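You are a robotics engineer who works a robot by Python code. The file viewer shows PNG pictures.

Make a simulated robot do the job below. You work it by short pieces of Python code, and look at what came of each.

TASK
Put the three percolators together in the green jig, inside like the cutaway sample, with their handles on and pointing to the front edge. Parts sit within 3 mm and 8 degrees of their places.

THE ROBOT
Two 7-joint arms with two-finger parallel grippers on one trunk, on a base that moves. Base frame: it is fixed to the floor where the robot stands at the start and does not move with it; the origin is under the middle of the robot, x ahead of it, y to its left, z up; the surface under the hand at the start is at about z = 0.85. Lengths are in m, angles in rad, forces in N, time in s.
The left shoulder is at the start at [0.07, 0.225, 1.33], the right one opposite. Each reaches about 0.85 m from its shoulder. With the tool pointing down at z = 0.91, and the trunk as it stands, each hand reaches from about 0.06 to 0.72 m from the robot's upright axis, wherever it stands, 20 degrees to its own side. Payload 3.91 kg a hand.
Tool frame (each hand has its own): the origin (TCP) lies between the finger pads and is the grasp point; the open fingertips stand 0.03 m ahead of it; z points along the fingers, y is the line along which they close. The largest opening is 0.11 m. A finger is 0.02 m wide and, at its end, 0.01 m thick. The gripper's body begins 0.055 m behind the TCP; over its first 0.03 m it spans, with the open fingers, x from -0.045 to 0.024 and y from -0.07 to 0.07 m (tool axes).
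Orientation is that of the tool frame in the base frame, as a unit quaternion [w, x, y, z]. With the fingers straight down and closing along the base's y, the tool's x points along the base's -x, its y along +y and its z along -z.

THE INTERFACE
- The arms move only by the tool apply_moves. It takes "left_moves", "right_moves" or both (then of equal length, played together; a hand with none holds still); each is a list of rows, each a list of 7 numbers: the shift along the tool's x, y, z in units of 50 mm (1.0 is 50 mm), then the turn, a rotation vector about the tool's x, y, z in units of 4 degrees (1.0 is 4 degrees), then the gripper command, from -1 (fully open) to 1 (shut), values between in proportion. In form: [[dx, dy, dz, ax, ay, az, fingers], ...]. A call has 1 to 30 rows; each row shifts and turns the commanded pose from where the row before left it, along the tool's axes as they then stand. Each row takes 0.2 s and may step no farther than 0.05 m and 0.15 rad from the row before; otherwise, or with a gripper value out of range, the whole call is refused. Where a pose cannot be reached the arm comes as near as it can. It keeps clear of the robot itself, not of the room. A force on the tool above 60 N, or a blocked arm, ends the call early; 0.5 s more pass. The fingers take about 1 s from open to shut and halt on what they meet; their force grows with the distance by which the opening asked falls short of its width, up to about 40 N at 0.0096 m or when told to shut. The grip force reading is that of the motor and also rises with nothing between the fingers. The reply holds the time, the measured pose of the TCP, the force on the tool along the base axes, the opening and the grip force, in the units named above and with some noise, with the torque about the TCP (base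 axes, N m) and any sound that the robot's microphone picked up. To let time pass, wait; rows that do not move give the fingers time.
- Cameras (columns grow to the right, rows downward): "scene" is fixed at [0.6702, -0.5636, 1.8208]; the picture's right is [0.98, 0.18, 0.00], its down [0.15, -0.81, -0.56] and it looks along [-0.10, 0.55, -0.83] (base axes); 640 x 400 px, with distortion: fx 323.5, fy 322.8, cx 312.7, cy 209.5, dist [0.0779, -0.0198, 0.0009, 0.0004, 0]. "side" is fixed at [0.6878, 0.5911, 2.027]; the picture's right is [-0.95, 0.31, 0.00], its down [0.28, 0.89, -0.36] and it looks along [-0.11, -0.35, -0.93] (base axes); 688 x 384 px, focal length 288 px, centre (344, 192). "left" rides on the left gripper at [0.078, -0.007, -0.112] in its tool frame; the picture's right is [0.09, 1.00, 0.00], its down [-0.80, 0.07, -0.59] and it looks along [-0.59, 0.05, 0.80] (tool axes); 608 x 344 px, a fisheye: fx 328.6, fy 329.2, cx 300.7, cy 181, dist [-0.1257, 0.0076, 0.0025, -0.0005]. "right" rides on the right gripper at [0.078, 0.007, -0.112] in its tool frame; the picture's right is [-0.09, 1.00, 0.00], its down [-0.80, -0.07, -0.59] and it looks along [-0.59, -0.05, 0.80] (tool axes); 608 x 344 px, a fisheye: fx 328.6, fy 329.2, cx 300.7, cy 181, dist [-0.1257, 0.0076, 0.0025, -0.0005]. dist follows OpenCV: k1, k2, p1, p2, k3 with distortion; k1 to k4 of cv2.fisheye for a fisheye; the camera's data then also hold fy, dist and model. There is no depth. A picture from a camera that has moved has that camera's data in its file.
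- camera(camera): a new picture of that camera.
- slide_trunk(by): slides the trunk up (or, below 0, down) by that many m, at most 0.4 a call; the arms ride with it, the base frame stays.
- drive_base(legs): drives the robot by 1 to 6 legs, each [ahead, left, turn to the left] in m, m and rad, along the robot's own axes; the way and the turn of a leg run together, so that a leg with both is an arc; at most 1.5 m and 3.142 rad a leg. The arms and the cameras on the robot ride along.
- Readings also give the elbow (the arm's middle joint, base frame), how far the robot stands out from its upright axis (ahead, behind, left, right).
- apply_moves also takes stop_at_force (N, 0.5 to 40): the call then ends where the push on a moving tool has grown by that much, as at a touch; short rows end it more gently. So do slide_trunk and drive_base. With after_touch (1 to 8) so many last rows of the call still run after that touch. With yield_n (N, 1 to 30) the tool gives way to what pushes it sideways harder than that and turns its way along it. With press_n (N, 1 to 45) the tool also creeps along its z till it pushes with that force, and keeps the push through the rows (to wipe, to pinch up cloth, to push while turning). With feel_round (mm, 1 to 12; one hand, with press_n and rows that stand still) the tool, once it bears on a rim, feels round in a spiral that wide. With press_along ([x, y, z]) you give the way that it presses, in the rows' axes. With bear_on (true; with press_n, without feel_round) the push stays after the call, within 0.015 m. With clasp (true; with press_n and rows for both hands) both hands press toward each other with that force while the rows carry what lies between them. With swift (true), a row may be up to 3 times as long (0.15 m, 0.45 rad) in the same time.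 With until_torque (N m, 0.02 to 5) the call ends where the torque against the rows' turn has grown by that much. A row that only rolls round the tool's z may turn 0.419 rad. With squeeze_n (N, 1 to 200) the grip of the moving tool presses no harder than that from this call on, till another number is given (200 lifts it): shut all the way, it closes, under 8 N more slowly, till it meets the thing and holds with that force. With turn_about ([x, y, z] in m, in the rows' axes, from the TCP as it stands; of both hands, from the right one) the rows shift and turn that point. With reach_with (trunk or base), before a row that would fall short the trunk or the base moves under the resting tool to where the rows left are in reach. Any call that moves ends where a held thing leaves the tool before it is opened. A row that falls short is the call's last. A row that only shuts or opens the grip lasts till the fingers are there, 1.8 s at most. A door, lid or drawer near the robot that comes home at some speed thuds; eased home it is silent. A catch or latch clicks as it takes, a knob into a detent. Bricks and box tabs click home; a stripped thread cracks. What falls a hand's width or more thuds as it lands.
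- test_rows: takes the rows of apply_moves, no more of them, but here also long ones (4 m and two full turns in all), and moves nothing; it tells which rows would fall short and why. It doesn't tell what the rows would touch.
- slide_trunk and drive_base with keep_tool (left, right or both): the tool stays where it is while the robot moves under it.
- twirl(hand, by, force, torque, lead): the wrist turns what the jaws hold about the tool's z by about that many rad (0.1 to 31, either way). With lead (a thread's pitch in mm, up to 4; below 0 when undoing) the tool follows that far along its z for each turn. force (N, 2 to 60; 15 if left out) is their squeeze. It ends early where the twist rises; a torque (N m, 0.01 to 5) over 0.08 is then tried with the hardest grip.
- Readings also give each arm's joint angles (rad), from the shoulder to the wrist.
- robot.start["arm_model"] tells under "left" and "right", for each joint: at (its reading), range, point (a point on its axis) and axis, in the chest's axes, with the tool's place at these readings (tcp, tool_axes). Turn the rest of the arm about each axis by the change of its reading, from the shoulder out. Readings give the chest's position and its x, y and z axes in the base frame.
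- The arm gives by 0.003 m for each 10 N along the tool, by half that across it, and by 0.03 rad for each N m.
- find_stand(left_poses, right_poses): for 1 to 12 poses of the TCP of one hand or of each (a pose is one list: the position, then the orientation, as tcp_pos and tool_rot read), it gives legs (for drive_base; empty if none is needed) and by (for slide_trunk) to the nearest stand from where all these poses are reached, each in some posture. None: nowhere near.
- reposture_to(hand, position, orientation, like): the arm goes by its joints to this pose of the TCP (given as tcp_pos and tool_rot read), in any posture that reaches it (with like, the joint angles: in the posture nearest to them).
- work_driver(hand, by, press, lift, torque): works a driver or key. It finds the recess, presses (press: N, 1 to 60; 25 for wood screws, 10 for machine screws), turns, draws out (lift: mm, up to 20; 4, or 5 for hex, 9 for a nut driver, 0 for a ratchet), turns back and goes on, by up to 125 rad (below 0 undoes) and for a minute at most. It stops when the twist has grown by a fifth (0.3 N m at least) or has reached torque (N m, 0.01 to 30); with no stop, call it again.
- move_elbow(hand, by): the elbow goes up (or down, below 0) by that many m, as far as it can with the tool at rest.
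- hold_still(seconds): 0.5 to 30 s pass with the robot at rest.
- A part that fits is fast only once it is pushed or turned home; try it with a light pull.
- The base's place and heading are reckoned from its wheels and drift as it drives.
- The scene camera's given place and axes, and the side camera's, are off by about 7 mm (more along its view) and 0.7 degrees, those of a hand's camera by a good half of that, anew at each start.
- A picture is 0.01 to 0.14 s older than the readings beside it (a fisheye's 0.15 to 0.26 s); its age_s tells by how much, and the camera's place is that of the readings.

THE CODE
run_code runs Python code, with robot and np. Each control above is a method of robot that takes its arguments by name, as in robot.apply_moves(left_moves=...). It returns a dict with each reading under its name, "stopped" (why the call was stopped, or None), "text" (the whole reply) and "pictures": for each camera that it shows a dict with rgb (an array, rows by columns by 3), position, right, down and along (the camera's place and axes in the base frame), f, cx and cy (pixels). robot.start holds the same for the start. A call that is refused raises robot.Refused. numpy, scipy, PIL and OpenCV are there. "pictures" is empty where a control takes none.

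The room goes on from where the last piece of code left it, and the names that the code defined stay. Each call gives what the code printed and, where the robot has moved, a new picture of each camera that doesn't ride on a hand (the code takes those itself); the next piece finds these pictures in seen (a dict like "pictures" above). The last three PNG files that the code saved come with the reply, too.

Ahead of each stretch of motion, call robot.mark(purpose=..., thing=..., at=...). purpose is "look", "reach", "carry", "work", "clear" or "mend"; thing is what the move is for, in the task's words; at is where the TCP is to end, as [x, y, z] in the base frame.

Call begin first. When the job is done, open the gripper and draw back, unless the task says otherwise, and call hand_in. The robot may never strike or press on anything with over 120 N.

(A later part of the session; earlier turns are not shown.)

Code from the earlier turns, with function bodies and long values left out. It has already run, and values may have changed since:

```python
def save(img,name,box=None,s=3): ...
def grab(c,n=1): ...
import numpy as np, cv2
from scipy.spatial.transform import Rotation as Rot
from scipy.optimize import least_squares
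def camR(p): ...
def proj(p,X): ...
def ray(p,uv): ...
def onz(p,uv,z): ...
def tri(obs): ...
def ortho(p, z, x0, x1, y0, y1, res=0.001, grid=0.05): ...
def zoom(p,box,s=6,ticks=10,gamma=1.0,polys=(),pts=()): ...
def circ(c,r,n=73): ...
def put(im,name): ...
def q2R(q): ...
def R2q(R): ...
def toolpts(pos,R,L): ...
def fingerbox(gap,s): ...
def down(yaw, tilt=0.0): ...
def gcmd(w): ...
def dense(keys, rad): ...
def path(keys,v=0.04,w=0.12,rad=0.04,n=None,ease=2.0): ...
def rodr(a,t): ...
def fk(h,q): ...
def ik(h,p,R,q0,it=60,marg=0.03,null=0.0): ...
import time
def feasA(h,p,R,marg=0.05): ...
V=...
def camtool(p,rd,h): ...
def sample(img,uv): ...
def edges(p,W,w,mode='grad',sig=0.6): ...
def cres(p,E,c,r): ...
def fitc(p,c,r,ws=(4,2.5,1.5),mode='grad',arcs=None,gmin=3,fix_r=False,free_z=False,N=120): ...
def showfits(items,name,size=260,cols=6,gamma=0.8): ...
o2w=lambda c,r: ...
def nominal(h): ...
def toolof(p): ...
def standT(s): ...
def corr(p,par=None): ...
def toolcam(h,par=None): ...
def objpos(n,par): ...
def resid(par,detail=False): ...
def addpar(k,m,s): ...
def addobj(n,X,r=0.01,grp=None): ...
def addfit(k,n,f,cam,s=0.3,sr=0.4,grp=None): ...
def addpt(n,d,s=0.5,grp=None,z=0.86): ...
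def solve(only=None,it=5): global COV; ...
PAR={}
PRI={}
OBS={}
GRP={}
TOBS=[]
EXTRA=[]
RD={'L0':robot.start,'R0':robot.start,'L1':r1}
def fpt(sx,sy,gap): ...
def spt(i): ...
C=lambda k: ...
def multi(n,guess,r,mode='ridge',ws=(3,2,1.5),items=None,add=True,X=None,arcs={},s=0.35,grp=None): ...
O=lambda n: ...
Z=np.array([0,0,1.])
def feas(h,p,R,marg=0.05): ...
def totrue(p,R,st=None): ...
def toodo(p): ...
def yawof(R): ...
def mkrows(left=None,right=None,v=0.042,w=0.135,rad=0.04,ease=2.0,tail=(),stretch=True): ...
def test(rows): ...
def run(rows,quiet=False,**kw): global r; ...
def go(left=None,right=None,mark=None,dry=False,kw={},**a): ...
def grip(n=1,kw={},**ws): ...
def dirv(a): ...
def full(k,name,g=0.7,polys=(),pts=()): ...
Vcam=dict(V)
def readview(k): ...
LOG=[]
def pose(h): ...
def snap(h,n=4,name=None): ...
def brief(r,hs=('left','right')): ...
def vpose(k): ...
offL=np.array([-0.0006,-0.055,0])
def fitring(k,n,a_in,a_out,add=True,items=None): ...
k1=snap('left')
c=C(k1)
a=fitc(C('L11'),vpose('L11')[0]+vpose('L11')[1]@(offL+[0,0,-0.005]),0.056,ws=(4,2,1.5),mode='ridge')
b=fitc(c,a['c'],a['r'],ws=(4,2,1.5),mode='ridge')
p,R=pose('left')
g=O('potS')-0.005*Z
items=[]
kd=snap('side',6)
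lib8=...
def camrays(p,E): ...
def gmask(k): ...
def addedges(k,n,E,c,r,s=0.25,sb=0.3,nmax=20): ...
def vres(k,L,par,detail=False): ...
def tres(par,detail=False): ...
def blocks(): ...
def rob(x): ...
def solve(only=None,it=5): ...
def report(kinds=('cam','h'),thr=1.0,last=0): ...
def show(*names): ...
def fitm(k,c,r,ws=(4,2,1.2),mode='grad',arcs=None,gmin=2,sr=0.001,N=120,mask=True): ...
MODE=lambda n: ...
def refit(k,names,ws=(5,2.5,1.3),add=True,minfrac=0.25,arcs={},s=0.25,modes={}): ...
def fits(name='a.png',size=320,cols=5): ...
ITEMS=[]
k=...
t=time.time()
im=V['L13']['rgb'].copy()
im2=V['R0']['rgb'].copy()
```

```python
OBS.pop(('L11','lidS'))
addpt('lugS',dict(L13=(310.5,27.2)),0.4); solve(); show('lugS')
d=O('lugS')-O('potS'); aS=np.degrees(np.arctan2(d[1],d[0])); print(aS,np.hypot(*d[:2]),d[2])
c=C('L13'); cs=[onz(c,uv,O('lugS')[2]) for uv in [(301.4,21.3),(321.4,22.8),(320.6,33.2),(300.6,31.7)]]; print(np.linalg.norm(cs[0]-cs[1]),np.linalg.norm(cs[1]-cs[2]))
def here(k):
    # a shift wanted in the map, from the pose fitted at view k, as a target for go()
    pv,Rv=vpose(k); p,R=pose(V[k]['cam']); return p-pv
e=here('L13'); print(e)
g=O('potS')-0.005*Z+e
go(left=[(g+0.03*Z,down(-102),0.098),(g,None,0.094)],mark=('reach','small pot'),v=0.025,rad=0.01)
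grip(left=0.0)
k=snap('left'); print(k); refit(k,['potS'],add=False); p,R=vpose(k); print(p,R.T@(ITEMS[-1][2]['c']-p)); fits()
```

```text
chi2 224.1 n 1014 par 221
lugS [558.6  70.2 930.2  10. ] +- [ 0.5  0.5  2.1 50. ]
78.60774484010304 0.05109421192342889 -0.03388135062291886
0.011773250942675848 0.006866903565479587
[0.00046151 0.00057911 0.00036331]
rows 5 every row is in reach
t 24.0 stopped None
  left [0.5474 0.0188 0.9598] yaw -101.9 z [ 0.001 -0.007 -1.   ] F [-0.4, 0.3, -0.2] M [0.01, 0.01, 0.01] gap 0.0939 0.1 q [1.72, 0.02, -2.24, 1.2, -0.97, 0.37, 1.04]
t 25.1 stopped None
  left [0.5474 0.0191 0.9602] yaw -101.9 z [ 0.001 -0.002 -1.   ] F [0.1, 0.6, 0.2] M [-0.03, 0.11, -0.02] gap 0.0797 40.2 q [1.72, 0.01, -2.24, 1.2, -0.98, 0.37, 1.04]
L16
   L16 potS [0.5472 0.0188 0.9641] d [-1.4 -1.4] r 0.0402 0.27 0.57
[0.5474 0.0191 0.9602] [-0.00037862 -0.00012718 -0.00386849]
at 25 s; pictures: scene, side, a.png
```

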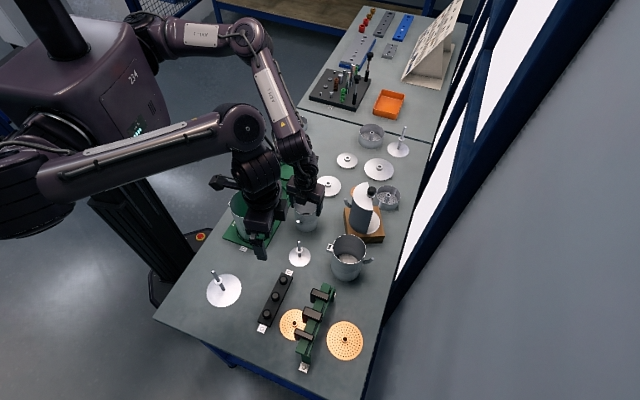

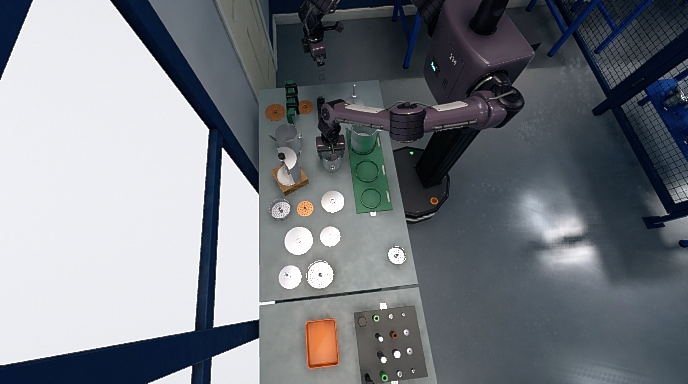

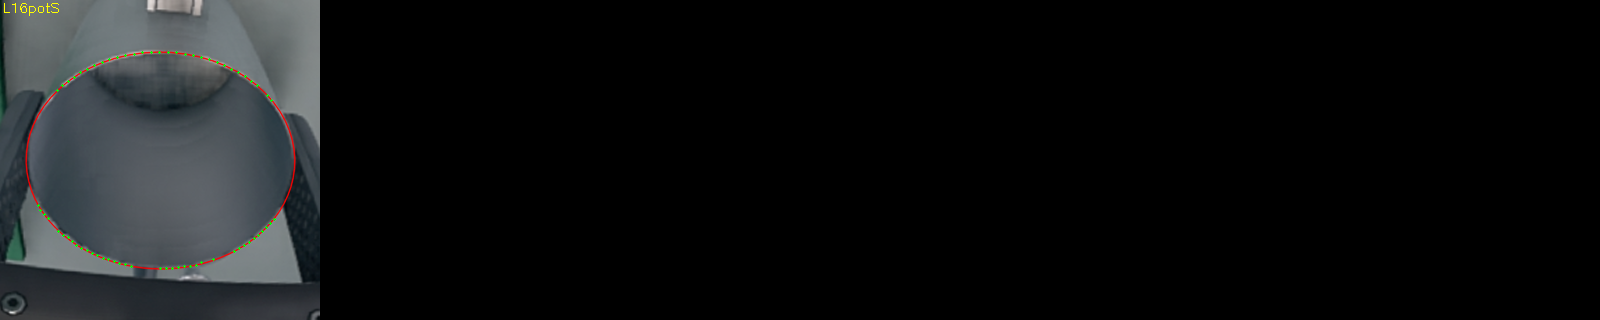

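```python
for k in ['L8','L9','L10','L11','L12','L13','L16']:
    pc,Rc=toolof(Vcam[k]); rd=RD[k]; pr=np.array(rd['left_tcp_pos']); Rr=q2R(rd['left_tool_rot']); pv,Rv=vpose(k)
    print(k,'cam',np.round(pc*1000,1),np.round(Rc[:2,2]*1000,1),round(yawof(Rc),2),'| read',np.round(pr*1000,1),np.round(Rr[:2,2]*1000,1),round(yawof(Rr),2),'| fit',np.round(pv*1000,1),np.round(Rv[:2,2]*1000,1), rd['chest position'])
print(np.array([l['right_tcp_pos']+l['right_tool_rot']+l['right_joint angles'] for l in LOG]))
print(np.array([l['right_ft_force']+l['right_moment'] for l in LOG]))
```

```text
L8 cam [ 570.9  375.7 1070.8] [-0.5 -2.8] -134.78 | read [ 572.   375.5 1071.5] [-0.3 -4.5] -134.97 | fit [ 571.7  375.9 1071.9] [-1.  -3.7] [0.0064, 0.0011, 1.3295]
L9 cam [570.  374.  998.1] [3.9 2.5] -135.38 | read [569.8 375.2 998. ] [4.8 4.1] -135.44 | fit [569.9 374.7 998.1] [3.9 3.6] [0.0071, 0.001, 1.3256]
L10 cam [ 415.8   -2.5 1034.1] [1.8 9. ] -41.87 | read [ 417.5   -2.9 1034.8] [1.  8.2] -41.84 | fit [ 417.6   -3.8 1035.2] [0.5 9.1] [0.0068, -0.0004, 1.3266]
L11 cam [ 414.2   -0.4 1006.8] [-3.3  2.7] -41.93 | read [ 417.1    0.6 1008.5] [-3.   3.3] -41.94 | fit [ 416.4    0.7 1008.2] [-3.9  2.3] [0.0059, -0.0002, 1.3275]
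L12 cam [ 415.     2.4 1006.2] [-3.1  5.8] -41.89 | read [ 416.7    2.3 1007.3] [-2.3  5.2] -41.94 | fit [ 416.7    2.3 1007.3] [-2.3  5.2] [0.006, -0.0011, 1.3271]
L13 cam [ 546.8   21.  1013.7] [-1.6 -2.1] -101.93 | read [ 548.7   20.3 1015.1] [-1.6 -1.3] -101.93 | fit [ 548.2   19.7 1014.7] [-1.6 -1.8] [0.0066, -0.002, 1.3268]
L16 cam [546.7  19.4 960.5] [ 2.2 -1.1] -101.86 | read [547.4  19.1 960.2] [ 1.3 -1.6] -101.93 | fit [547.4  19.1 960.2] [ 1.3 -1.6] [0.0061, -0.0011, 1.3299]
[[ 0.5171 -0.2276  1.2133 -0.001  -0.001   1.      0.      2.281   0.635  -2.126   1.602  -1.468   0.546   2.407 ]
 [ 0.5157 -0.2272  1.2129 -0.001  -0.001   1.      0.      2.279   0.635  -2.126   1.599  -1.466   0.546   2.405 ]
 [ 0.516  -0.2289  1.2126 -0.001  -0.001   1.      0.      2.281   0.635  -2.126   1.6    -1.468   0.548   2.405 ]
 [ 0.5164 -0.2293  1.2127 -0.001  -0.001   1.      0.001   2.281   0.637  -2.126   1.6    -1.468   0.546   2.405 ]
 [ 0.5164 -0.2293  1.2128 -0.001  -0.001   1.      0.001   2.278   0.639  -2.126   1.604  -1.464   0.543   2.409 ]
 [ 0.5163 -0.2292  1.2128 -0.001  -0.001   1.      0.      2.278   0.639  -2.126   1.604  -1.464   0.543   2.409 ]]
[[-0.7   0.4   0.5  -0.03 -0.03 -0.01]
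 [ 0.4  -0.8  -0.6   0.01 -0.01  0.01]
 [ 0.5  -0.2   0.3  -0.01  0.    0.01]
 [ 0.   -1.3  -0.4   0.    0.    0.02]
 [ 0.2  -0.5  -0.7   0.   -0.02 -0.02]
 [-0.5   0.7   0.1  -0.02  0.01  0.02]]
at 25 s; pictures: none, as the robot has not moved
```

```python
RM=down(40,16); gM=O('potM')-0.017*Z-0.012*RM[:,2]
tM=gM-O('potM')+O('ringM'); tM[2]=gM[2]+0.009
go(right=[(gM+0.06*Z,RM,0.11),(gM,),(gM+0.06*Z,),(tM+0.06*Z,),(tM,)],dry=True)
p,R=pose('left'); Rn=down(-12.1); tS=np.r_[O('ringS')[:2],0.969]
go(left=[(p+0.055*Z,R),(tS+0.05*Z,Rn),(tS+0.024*Z,Rn)],right=[(gM+0.09*Z-0.02*RM[:,2],RM),(gM+0.06*Z,RM)],mark=('carry','small pot'),rad=0.035)
k=snap('left'); kr=snap('right'); print(k,kr); p,R=pose('left')
full(k,'a.png',polys=[circ(p+R@[0,0,0.1046],0.040)]+[circ(O(n),PAR['obj',n][3]) for n in ['ringS','ringM','lidM','lidS']])
full(kr,'b.png',polys=[circ(O(n),PAR['obj',n][3]) for n in ['potM','stemS','sprL','sprS']])
```

```text
rows 21 right hand would fall short: row 13, 14, 15, 16, 17, 18, 19 (row 13: the arm would meet the other arm; short by 0.031 m and 0.0 rad; another posture of the arm reaches the last pose; with reach_with the robot looks for a place from which the rows are in reach)
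rows 16 every row is in reach
t 29.5 stopped None
  left [0.4381 0.2319 0.9928] yaw -12.2 z [ 0.002 -0.004 -1.   ] F [0.3, 0.4, -3.1] M [-0.02, -0.01, -0.01] gap 0.0795 39.5 q [1.78, 0.89, -2.07, 1.93, -1.2, 0.0, 2.37]
  right [ 0.7009 -0.122   1.0398] yaw 39.6 z [ 0.215  0.174 -0.961] F [0.0, 0.5, 0.9] M [0.0, -0.04, 0.0] gap 0.1102 0.1 q [1.74, 0.18, -2.21, 0.84, -0.88, 0.49, 1.73]
L17 R18
at 30 s; pictures: scene, side, a.png, b.png
```

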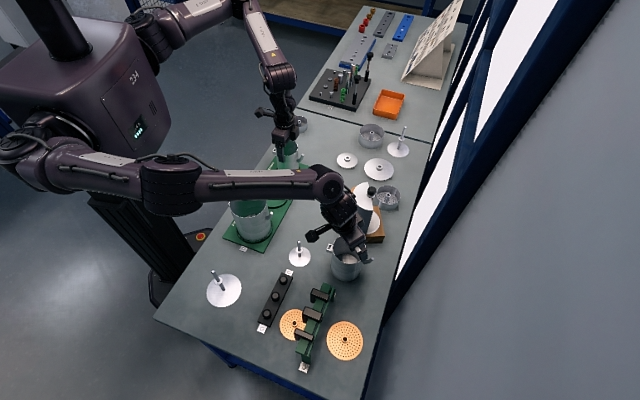

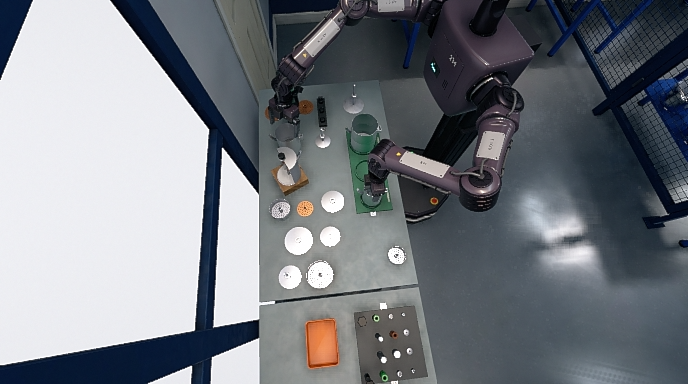

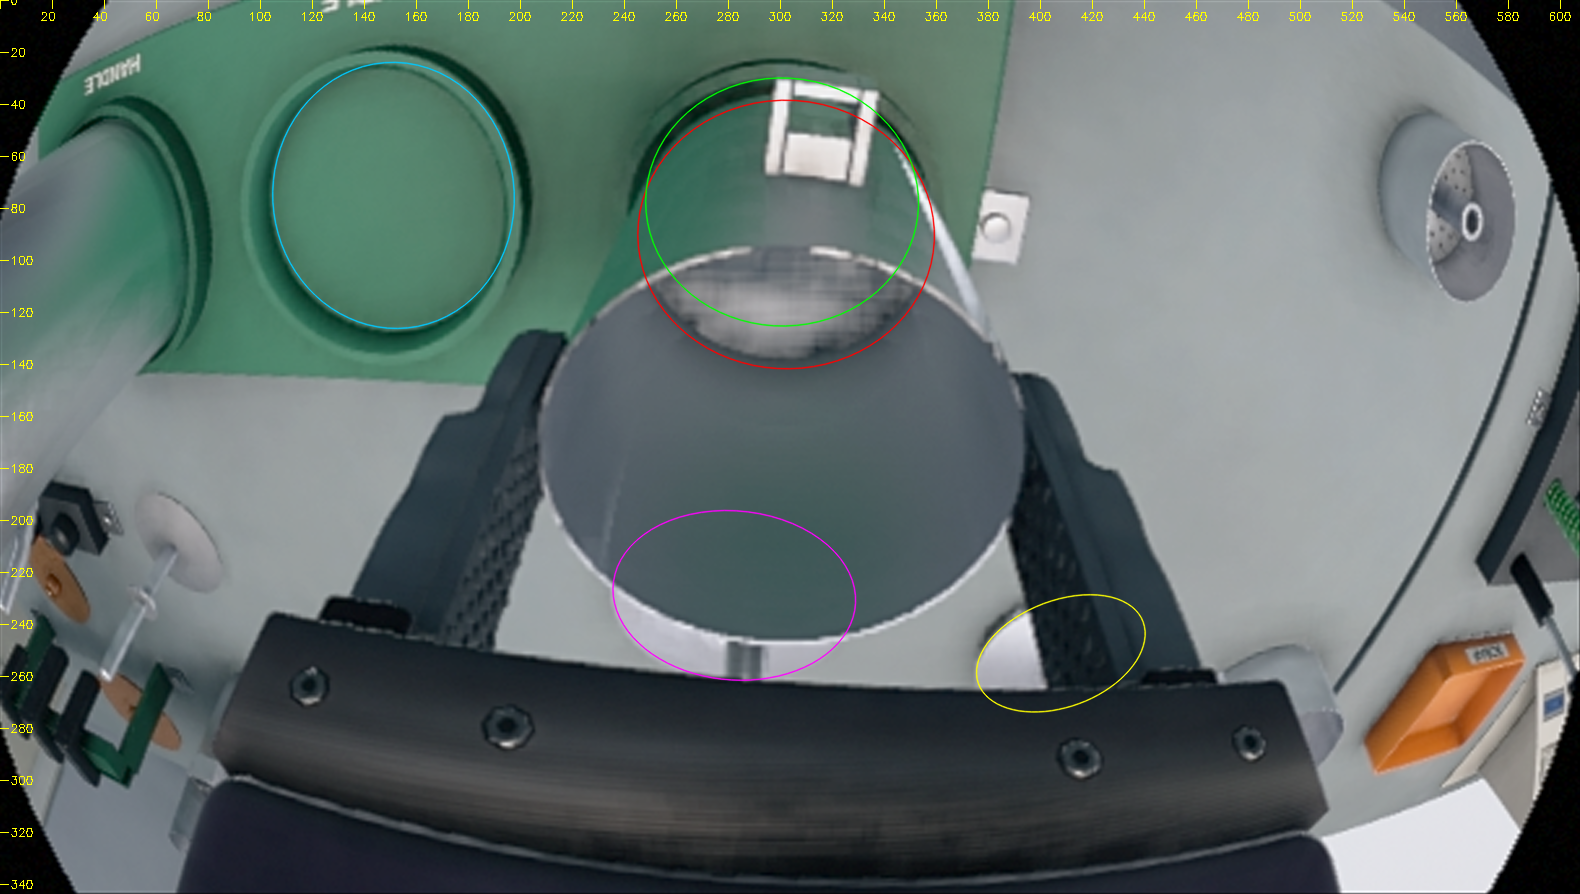

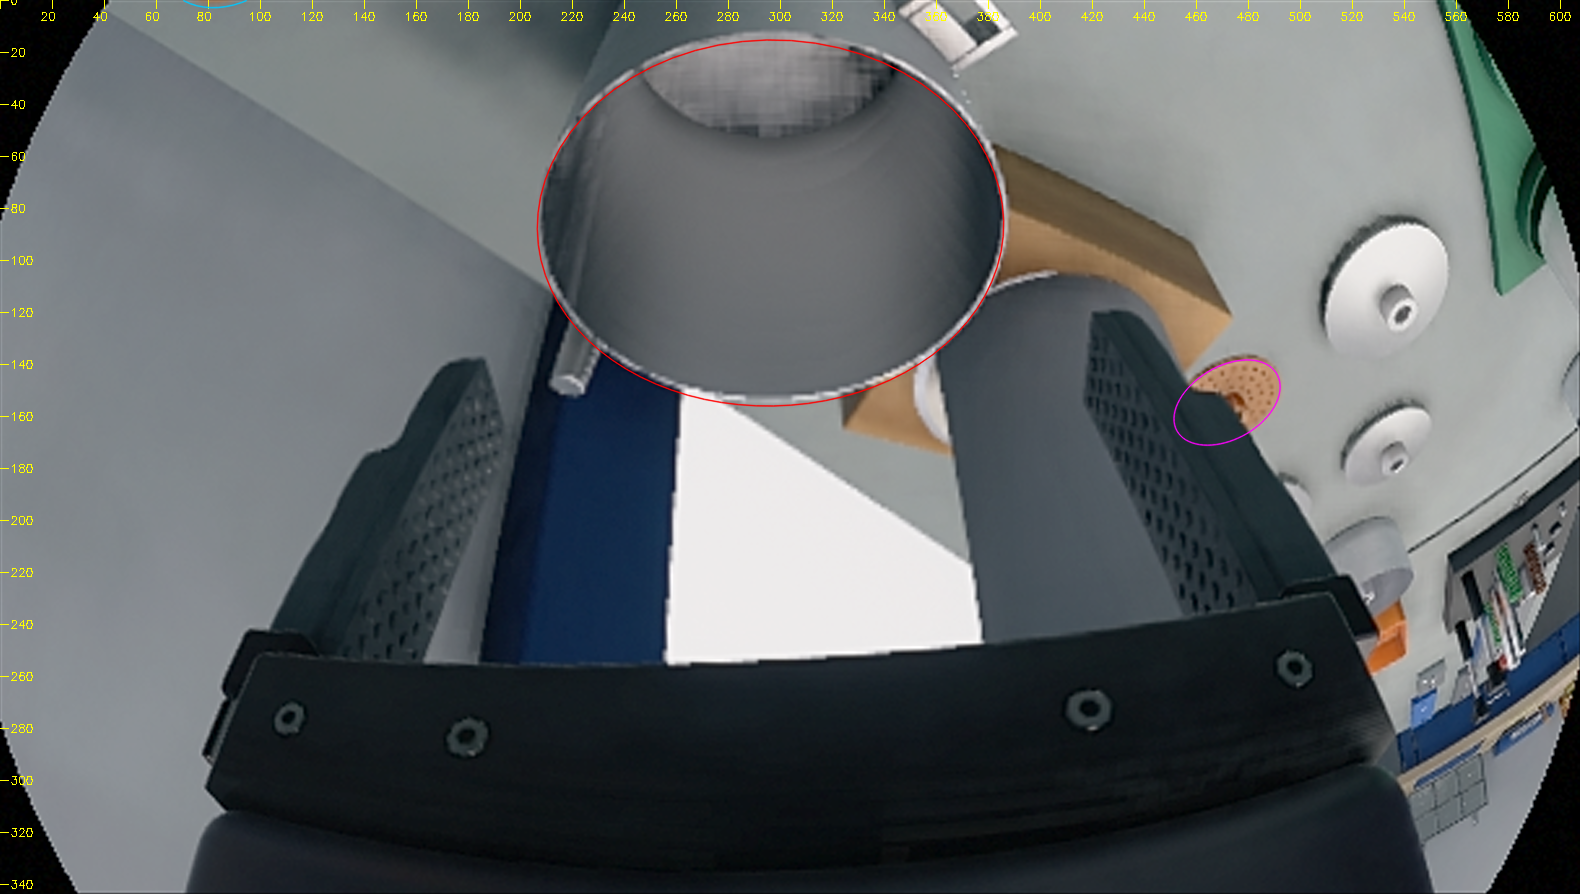

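```python
refit('R18',['potM','lidM','lidS','sprS'],ws=(4,2,1.3)); addpt('jigBL',dict(R18=(577,113.2)),0.7)
refit('L17',['ringM','stemS'],ws=(3,1.5,1.2),arcs=dict(ringM=[(-190,20)])); addpt('tubeS',dict(L17=(566,85)),0.6); addpt('topS',dict(L17=(41.7,259.5)),1.0)
solve(); report(last=2)
p,R=vpose('L17')
f=fitm('L17',p+R@[0,0,0.1026],0.039,ws=(3,1.5),mode='bright',arcs=[(-70,50)],sr=0.0003); print('floor',f['c'],f['r'],R.T@(f['c']-p)); ITEMS.append(('floor',C('L17'),f))
f=fitm('L17',p+R@[0,0,-0.0039],0.04,ws=(3,1.5),mode='ridge'); print('rim',f['c'],f['r'],R.T@(f['c']-p)); ITEMS.append(('rim',C('L17'),f))
f=fitm('L17',O('ringS'),0.0475,ws=(2.5,1.5),mode='dark',arcs=[(110,230)],sr=0.0003); print('ringS out',f['c'],f['r']); ITEMS.append(('ringS',C('L17'),f))
show('ringS','ringM','potM','lugM'); print(p+R@[0,0,0.1046]); fits('a.png',400,4)
```

```text
R18 potM [ 0.7025 -0.1231  0.9838] d [-1.6 -0.7] r 0.0477 0.23 0.94
   R18 lidM [0.5968 0.1917 0.8627] d [-1.1 -0.3] r 0.0491 0.21 0.91
   R18 lidS [0.6521 0.333  0.8627] d [-0.5 -1.3] r 0.0405 0.23 0.68
   R18 sprS [0.7187 0.1836 0.8564] d [-0.7 -1.3] r 0.0349 0.14 0.32
   L17 ringM [0.4109 0.1018 0.8638] d [ 0.7 -1.2] r 0.0483 0.16 0.57
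   L17 stemS [ 0.5518 -0.1106  0.8563] d [-0.7  2.6] r 0.0322 0.21 0.52
chi2 278.9 n 1140 par 239
('cam', 'left') [ 0.3 -6.2  1.2  7.7  0.2 13.2] +- [0.2 1.  1.3 1.2 1.1 0.9]
('cam', 'right') [-0.6 -2.3  6.8  2.6  4.2  1.5] +- [0.3 1.  1.3 1.5 1.4 1. ]
('cam', 'scene') [ 4.6  6.3 -2.7 -1.9 -5.4  2.2] +- [3.1 3.1 2.5 2.6 2.7 2. ]
('cam', 'side') [ 6.2  4.1 -5.4  2.7 -6.5 -3.6] +- [4.2 4.1 3.1 3.3 3.5 1.8]
('h', 'table') [854.4] +- [1.7]
('h', 'spr') [1.] +- [0.5]
('h', 'stem') [-0.2] +- [0.7]
('h', 'lid') [7.5] +- [0.5]
('h', 'jig') [8.9] +- [0.7]
('view', 'R18') [ 0.7  0.1  0.3  0.3  0.8 -0.9]
('view', 'L17') [-0.7  0.7 -0.3  0.8  0.5  0.3]
  res ('L10', 'jigBL', array([1.27, 0.22]))
  res ('R18', 'jigBL', array([0.38, 1.24]))
  res ('L17', 'stemS', array([-1.01,  0.91]))
  res ('left', 'tool', array([ 1.29, -0.14]))
  res ('left', 'tool', array([-1.09, -0.23]))
Traceback (most recent call last):
  File "code33", line 6, in <module>
    f=fitm('L17',p+R@[0,0,0.1026],0.039,ws=(3,1.5),mode='bright',arcs=[(-70,50)],sr=0.0003); print('floor',f['c'],f['r'],R.T@(f['c']-p)); ITEMS.append(('floor',C('L17'),f))
                                                                                                           ~^^^^^
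TypeError: 'NoneType' object is not subscriptable
at 30 s; pictures: none, as the robot has not moved
```

```python
OBS.pop(('L17','stemS')); solve()
p,R=vpose('L17')
def tryfit(lab,k,c,r,**a):
    f=fitm(k,c,r,**a)
    if f is None: print(lab,'none'); return None
    p,R=vpose(k) if k[0] in 'LR' else (0*Z,np.eye(3)); print(lab,np.round(f['c']*1000,1),'r',round(f['r']*1000,2),'rms',round(f['rms'],2),'frac',round(f['frac'],2),'tool',np.round(R.T@(f['c']-p)*1000,1)); ITEMS.append((lab,C(k),f)); return f
tryfit('floor','L17',p+R@[0,0,0.1026],0.039,ws=(3,1.5),mode='grad',arcs=[(-70,50)],sr=0.0003)
tryfit('rim','L17',p+R@[0,0,-0.0039],0.04,ws=(3,1.5),mode='ridge')
tryfit('ringS out','L17',O('ringS'),0.0475,ws=(2.5,1.5),mode='dark',arcs=[(110,230)],sr=0.0003)
show('ringS','ringM','potM','lugM'); print(p+R@[0,0,0.1046]); fits('a.png',400,4)
put(zoom(C('L17'),(225,5,385,155),8,10,0.7,[circ(p+R@[0,0,0.1046],0.040),circ(O('ringS'),0.0475)]),'b.png')
```

```text
chi2 248.9 n 1120 par 239
floor [435.7 232.2 889.4] r 39.03 rms 0.25 frac 0.1 tool [  2.1  -0.2 102.6]
rim [436.8 232.1 995.9] r 40.33 rms 0.35 frac 0.16 tool [ 0.8 -0.4 -3.9]
ringS out [437. 230. 863.] r 47.55 rms 0.22 frac 0.25 tool [  0.4  -1.9 129. ]
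ringS [436.6 230.2 863.   40.3] +- [  0.7   0.6 200.    0.5]
ringM [410.3 102.9 863.   48.2] +- [  0.5   0.4 200.    0.2]
potM [ 703.9 -122.4  982.9   47.8] +- [0.5 0.5 1.6 0.2]
lugM [ 647.9 -109.7  946.8   10. ] +- [ 1.   0.9  2.1 50. ]
[0.4377718  0.23185751 0.8874032 ]
at 30 s; pictures: a.png, b.png
```

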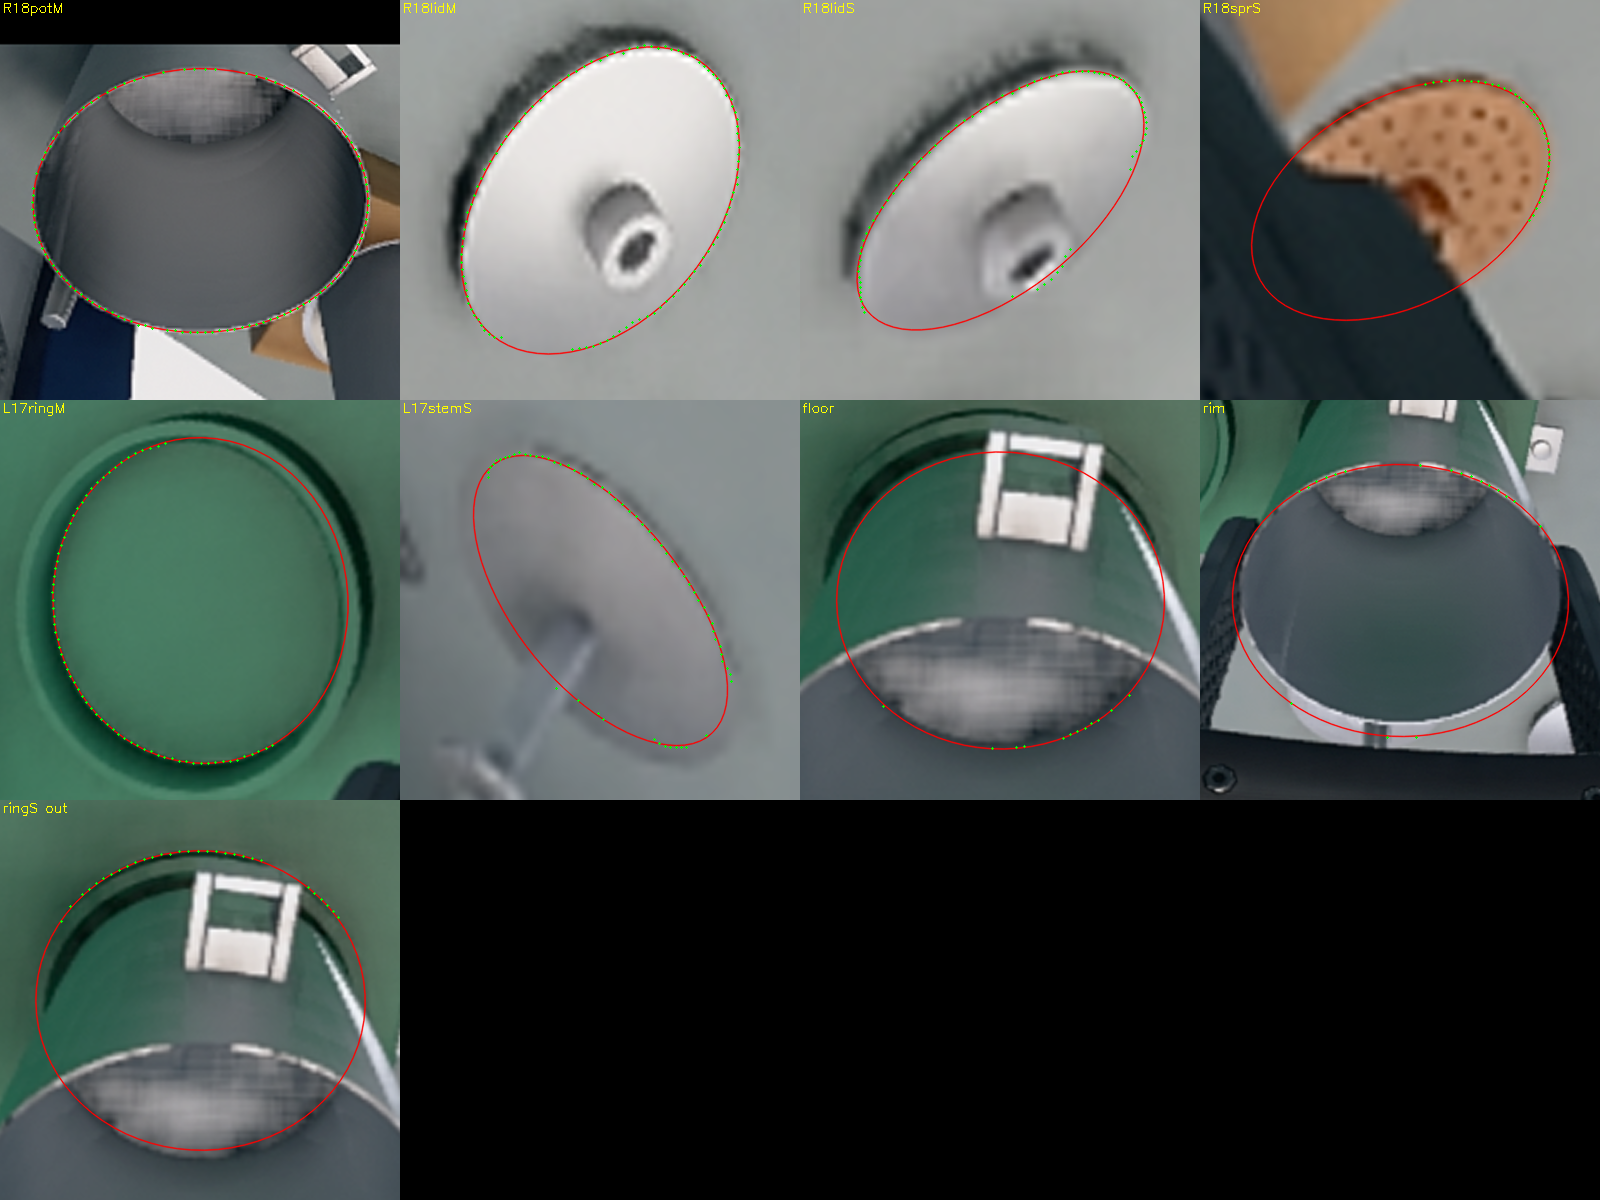

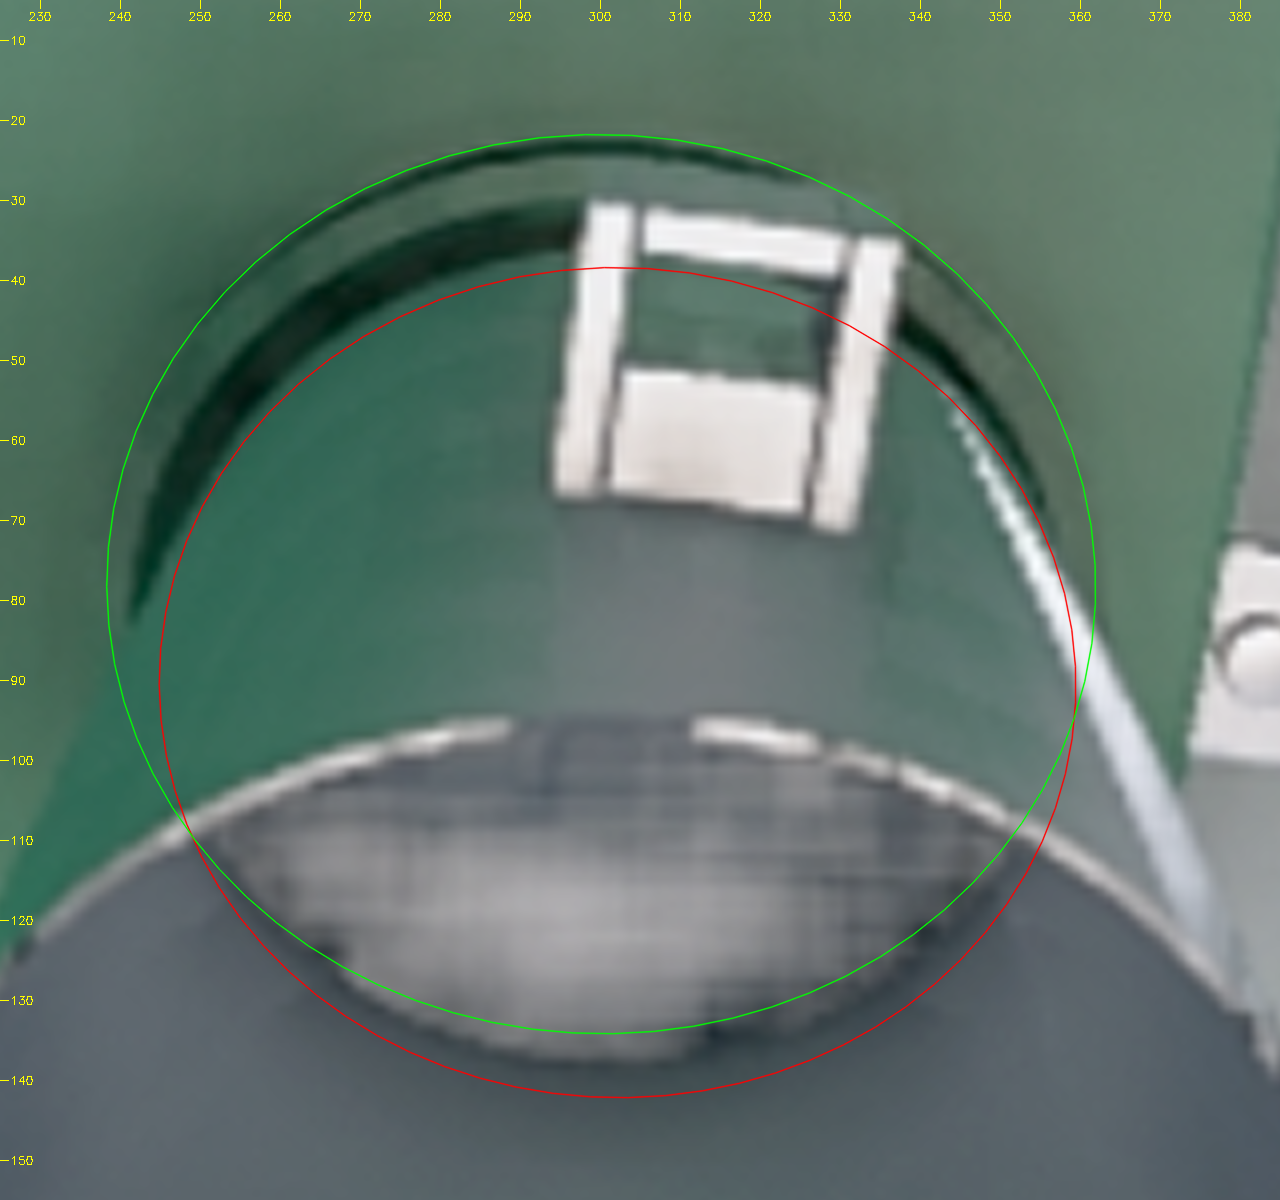

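```python
def held(k,t0,r,mode='ridge',ws=(10,5,2.5,1.3),arcs=None,lab='held',ax=None):
    # circle of known radius, level, free in x,y,z; t0 = guess in the tool frame
    c=C(k); p,R=vpose(k); X=p+R@np.array(t0,float); M=gmask(k); N=120
    for w in ws:
        E,g,ok=edges(c,circ(X,r,N+1),w,mode); ok&=g>2; ok[-1]=False
        ok&=M[np.clip(np.round(E[:,1]).astype(int),0,343),np.clip(np.round(E[:,0]).astype(int),0,607)]==0
        if arcs is not None:
            a=np.linspace(0,360,N+1); ok&=np.any([((a-a0)%360)<=(a1-a0) for a0,a1 in arcs],0)
        E=E[ok]; X=least_squares(lambda x:cres(c,E,x,r),X,loss='soft_l1' if w>2.5 else 'cauchy',f_scale=max(0.3,w/8),x_scale=0.001).x
    e=cres(c,E,X,r); inl=np.abs(e)<0.7; f=dict(c=X,r=r,E=E[inl]); ITEMS.append((lab,c,f))
    print(lab,k,np.round(X*1000,1),'tool',np.round(R.T@(X-p)*1000,1),'frac',round(inl.sum()/N,2),'rms',round(np.std(e[inl]),2)); return f
held('L16',[0,0,-0.0039],0.0398); held('L17',[0,0,0.002],0.0398); fits('a.png',600,2)
put(np.vstack([zoom(V['L16'],(150,10,450,270),3,10,0.7),zoom(V['L17'],(150,10,450,270),3,10,0.7)]),'b.png')
```

```text
held L16 [547.3  19.3 963.9] tool [ 0.1 -0.2 -3.7] frac 0.58 rms 0.27
held L17 [438.1 232.  990.4] tool [-0.5 -0.2  1.6] frac 0.63 rms 0.23
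at 30 s; pictures: a.png, b.png
```

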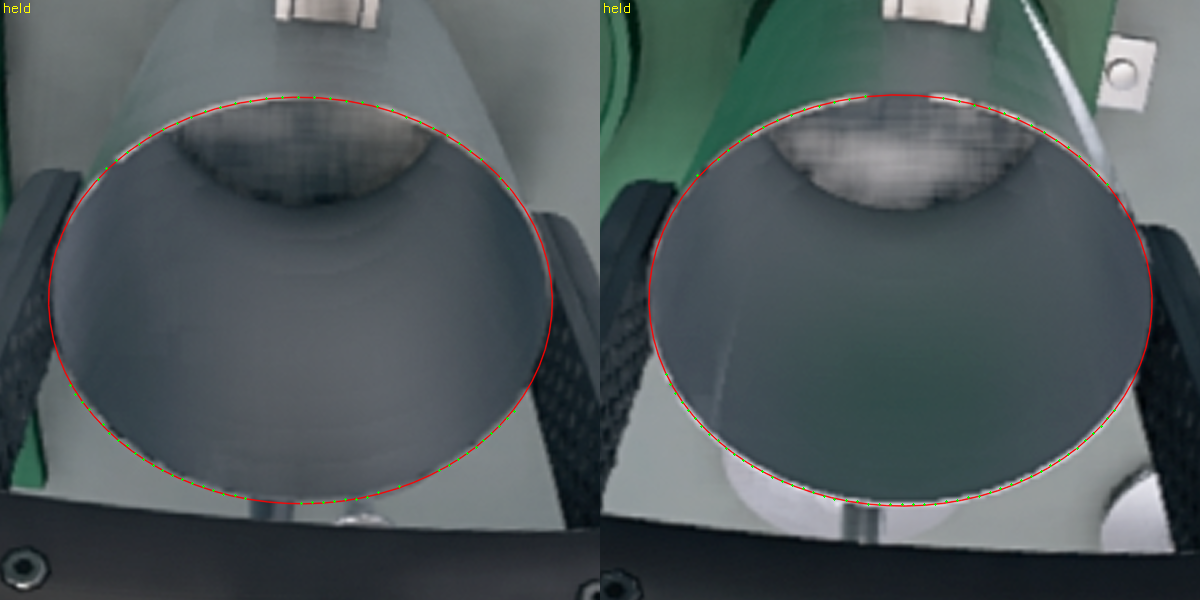

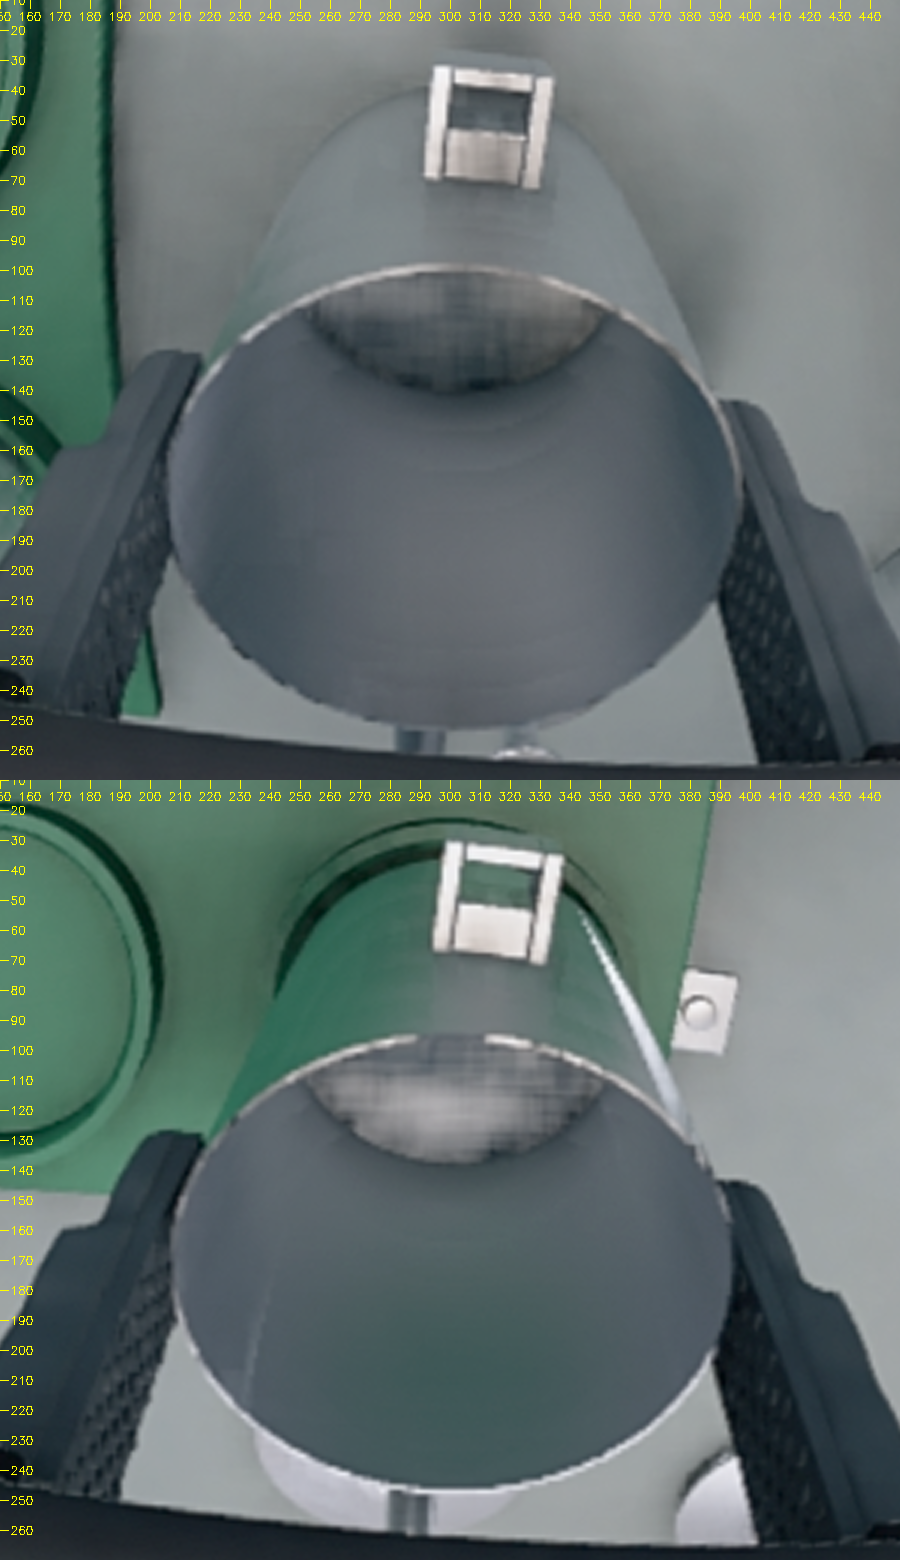

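```python
p0,R0_=pose('left'); d=np.array([-0.0013,-0.0019,0]); Rl=Rot.from_euler('z',1.8,degrees=True).as_matrix()@R0_
RM=down(40,10); gM=O('potM')+0.0474*dirv(130)-0.018*Z-0.012*RM[:,2]+here('R18')
addpt('lugM',dict(R18=(372.5,9.5)),1.0)
d2=O('lugM')-O('potM'); print(np.degrees(np.arctan2(d2[1],d2[0])))
go(right=[(gM+0.05*Z,RM,0.035),(gM,),(gM+0.06*Z,),(gM+[-0.2,0.14,0.06],)],dry=True)
go(left=[(p0+d-0.006*Z,Rl),(p0+d-0.0195*Z,)],right=[(gM+0.05*Z,RM,0.036),(gM,RM,0.022)],mark=('carry','small pot'),v=0.02,rad={'left':0.004,'right':0.02})
```

```text
167.23157479616484
rows 12 every row is in reach
rows 7 every row is in reach
t 31.9 stopped None
  left [0.4364 0.2293 0.9732] yaw -10.4 z [ 0.006 -0.005 -1.   ] F [1.4, 0.3, 0.8] M [0.16, -0.19, 0.01] gap 0.0795 39.6 q [1.74, 0.86, -2.1, 1.91, -1.15, -0.03, 2.4]
  right [ 0.6727 -0.0886  0.9758] yaw 40.1 z [ 0.139  0.108 -0.984] F [0.0, 0.6, 0.0] M [-0.02, 0.01, 0.02] gap 0.0265 0.2 q [1.62, 0.06, -2.23, 0.75, -0.92, 0.47, 1.76]
at 32 s; pictures: scene, side
```

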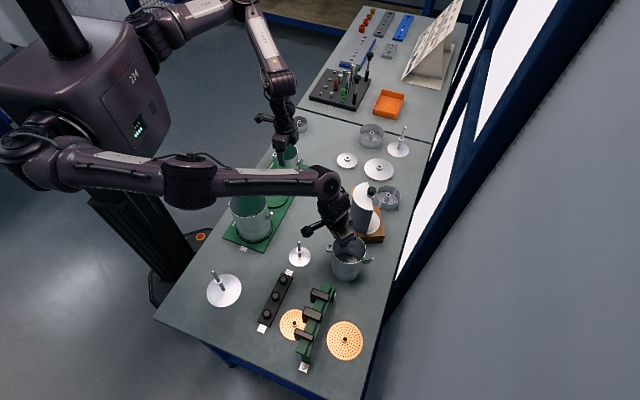

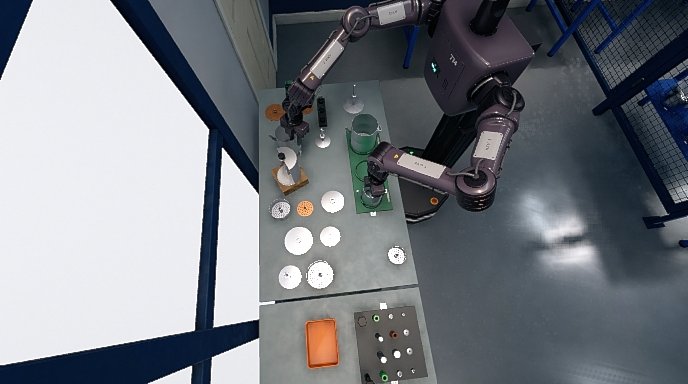

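```python
k0=snap('left')
robot.mark(purpose='clear',thing='small pot',at=[float(x) for x in pose('left')[0]])
grip(left=0.1,right=0.0)
k=snap('left'); kr=snap('right')
for kk in (k0,k):
    refit(kk,['ringM'],ws=(3,1.5,1.2),arcs=dict(ringM=[(-190,20)]))
    solve(only=lambda q:q==('view',kk)); held(kk,[0,0,0.002],0.0398)
refit(kr,['lidM','lidS'],ws=(4,2,1.3)); solve(only=lambda q:q==('view',kr))
p,R=vpose(kr); held(kr,R.T@(O('potM')-p),0.0478); show('ringS')
fits('a.png',320,5); full(kr,'b.png'); put(zoom(C(k),(200,5,420,175),6,10,0.7),'c.png')
```

```text
t 32.7 stopped None
  left [0.4367 0.2291 0.9724] yaw -10.4 z [ 0.006 -0.003 -1.   ] F [0.6, -0.4, 0.8] M [0.01, 0.0, 0.0] gap 0.0995 0.1 q [1.74, 0.86, -2.1, 1.91, -1.15, -0.03, 2.4]
  right [ 0.6725 -0.089   0.976 ] yaw 40.4 z [ 0.135  0.113 -0.984] F [0.8, -0.2, 0.7] M [0.0, 0.02, 0.03] gap 0.0036 39.7 q [1.62, 0.06, -2.23, 0.75, -0.92, 0.47, 1.76]
   L19 ringM [0.4099 0.1022 0.863 ] d [-0.4 -0.7] r 0.0481 0.15 0.57
chi2 3.0 n 20 par 6
held L19 [437.1 229.6 971.8] tool [-0.4 -0.2  1.3] frac 0.64 rms 0.18
   L20 ringM [0.4111 0.1031 0.863 ] d [0.8 0.3] r 0.0482 0.14 0.54
chi2 2.4 n 20 par 6
held L20 [436.9 229.2 972. ] tool [-0.7  0.5  0.3] frac 0.87 rms 0.2
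   R21 lidM [0.5977 0.1907 0.8621] d [-0.  -1.2] r 0.049 0.18 0.76
   R21 lidS [0.6489 0.3284 0.8621] d [-3.7 -5.6] r 0.0359 0.24 0.53
chi2 25.0 n 40 par 6
held R21 [ 703.  -123.3  983.2] tool [ -2.4 -45.5  -6.2] frac 0.52 rms 0.22
ringS [436.6 230.2 863.   40.3] +- [  0.7   0.6 200.    0.5]
at 33 s; pictures: scene, side, a.png, b.png, c.png
```

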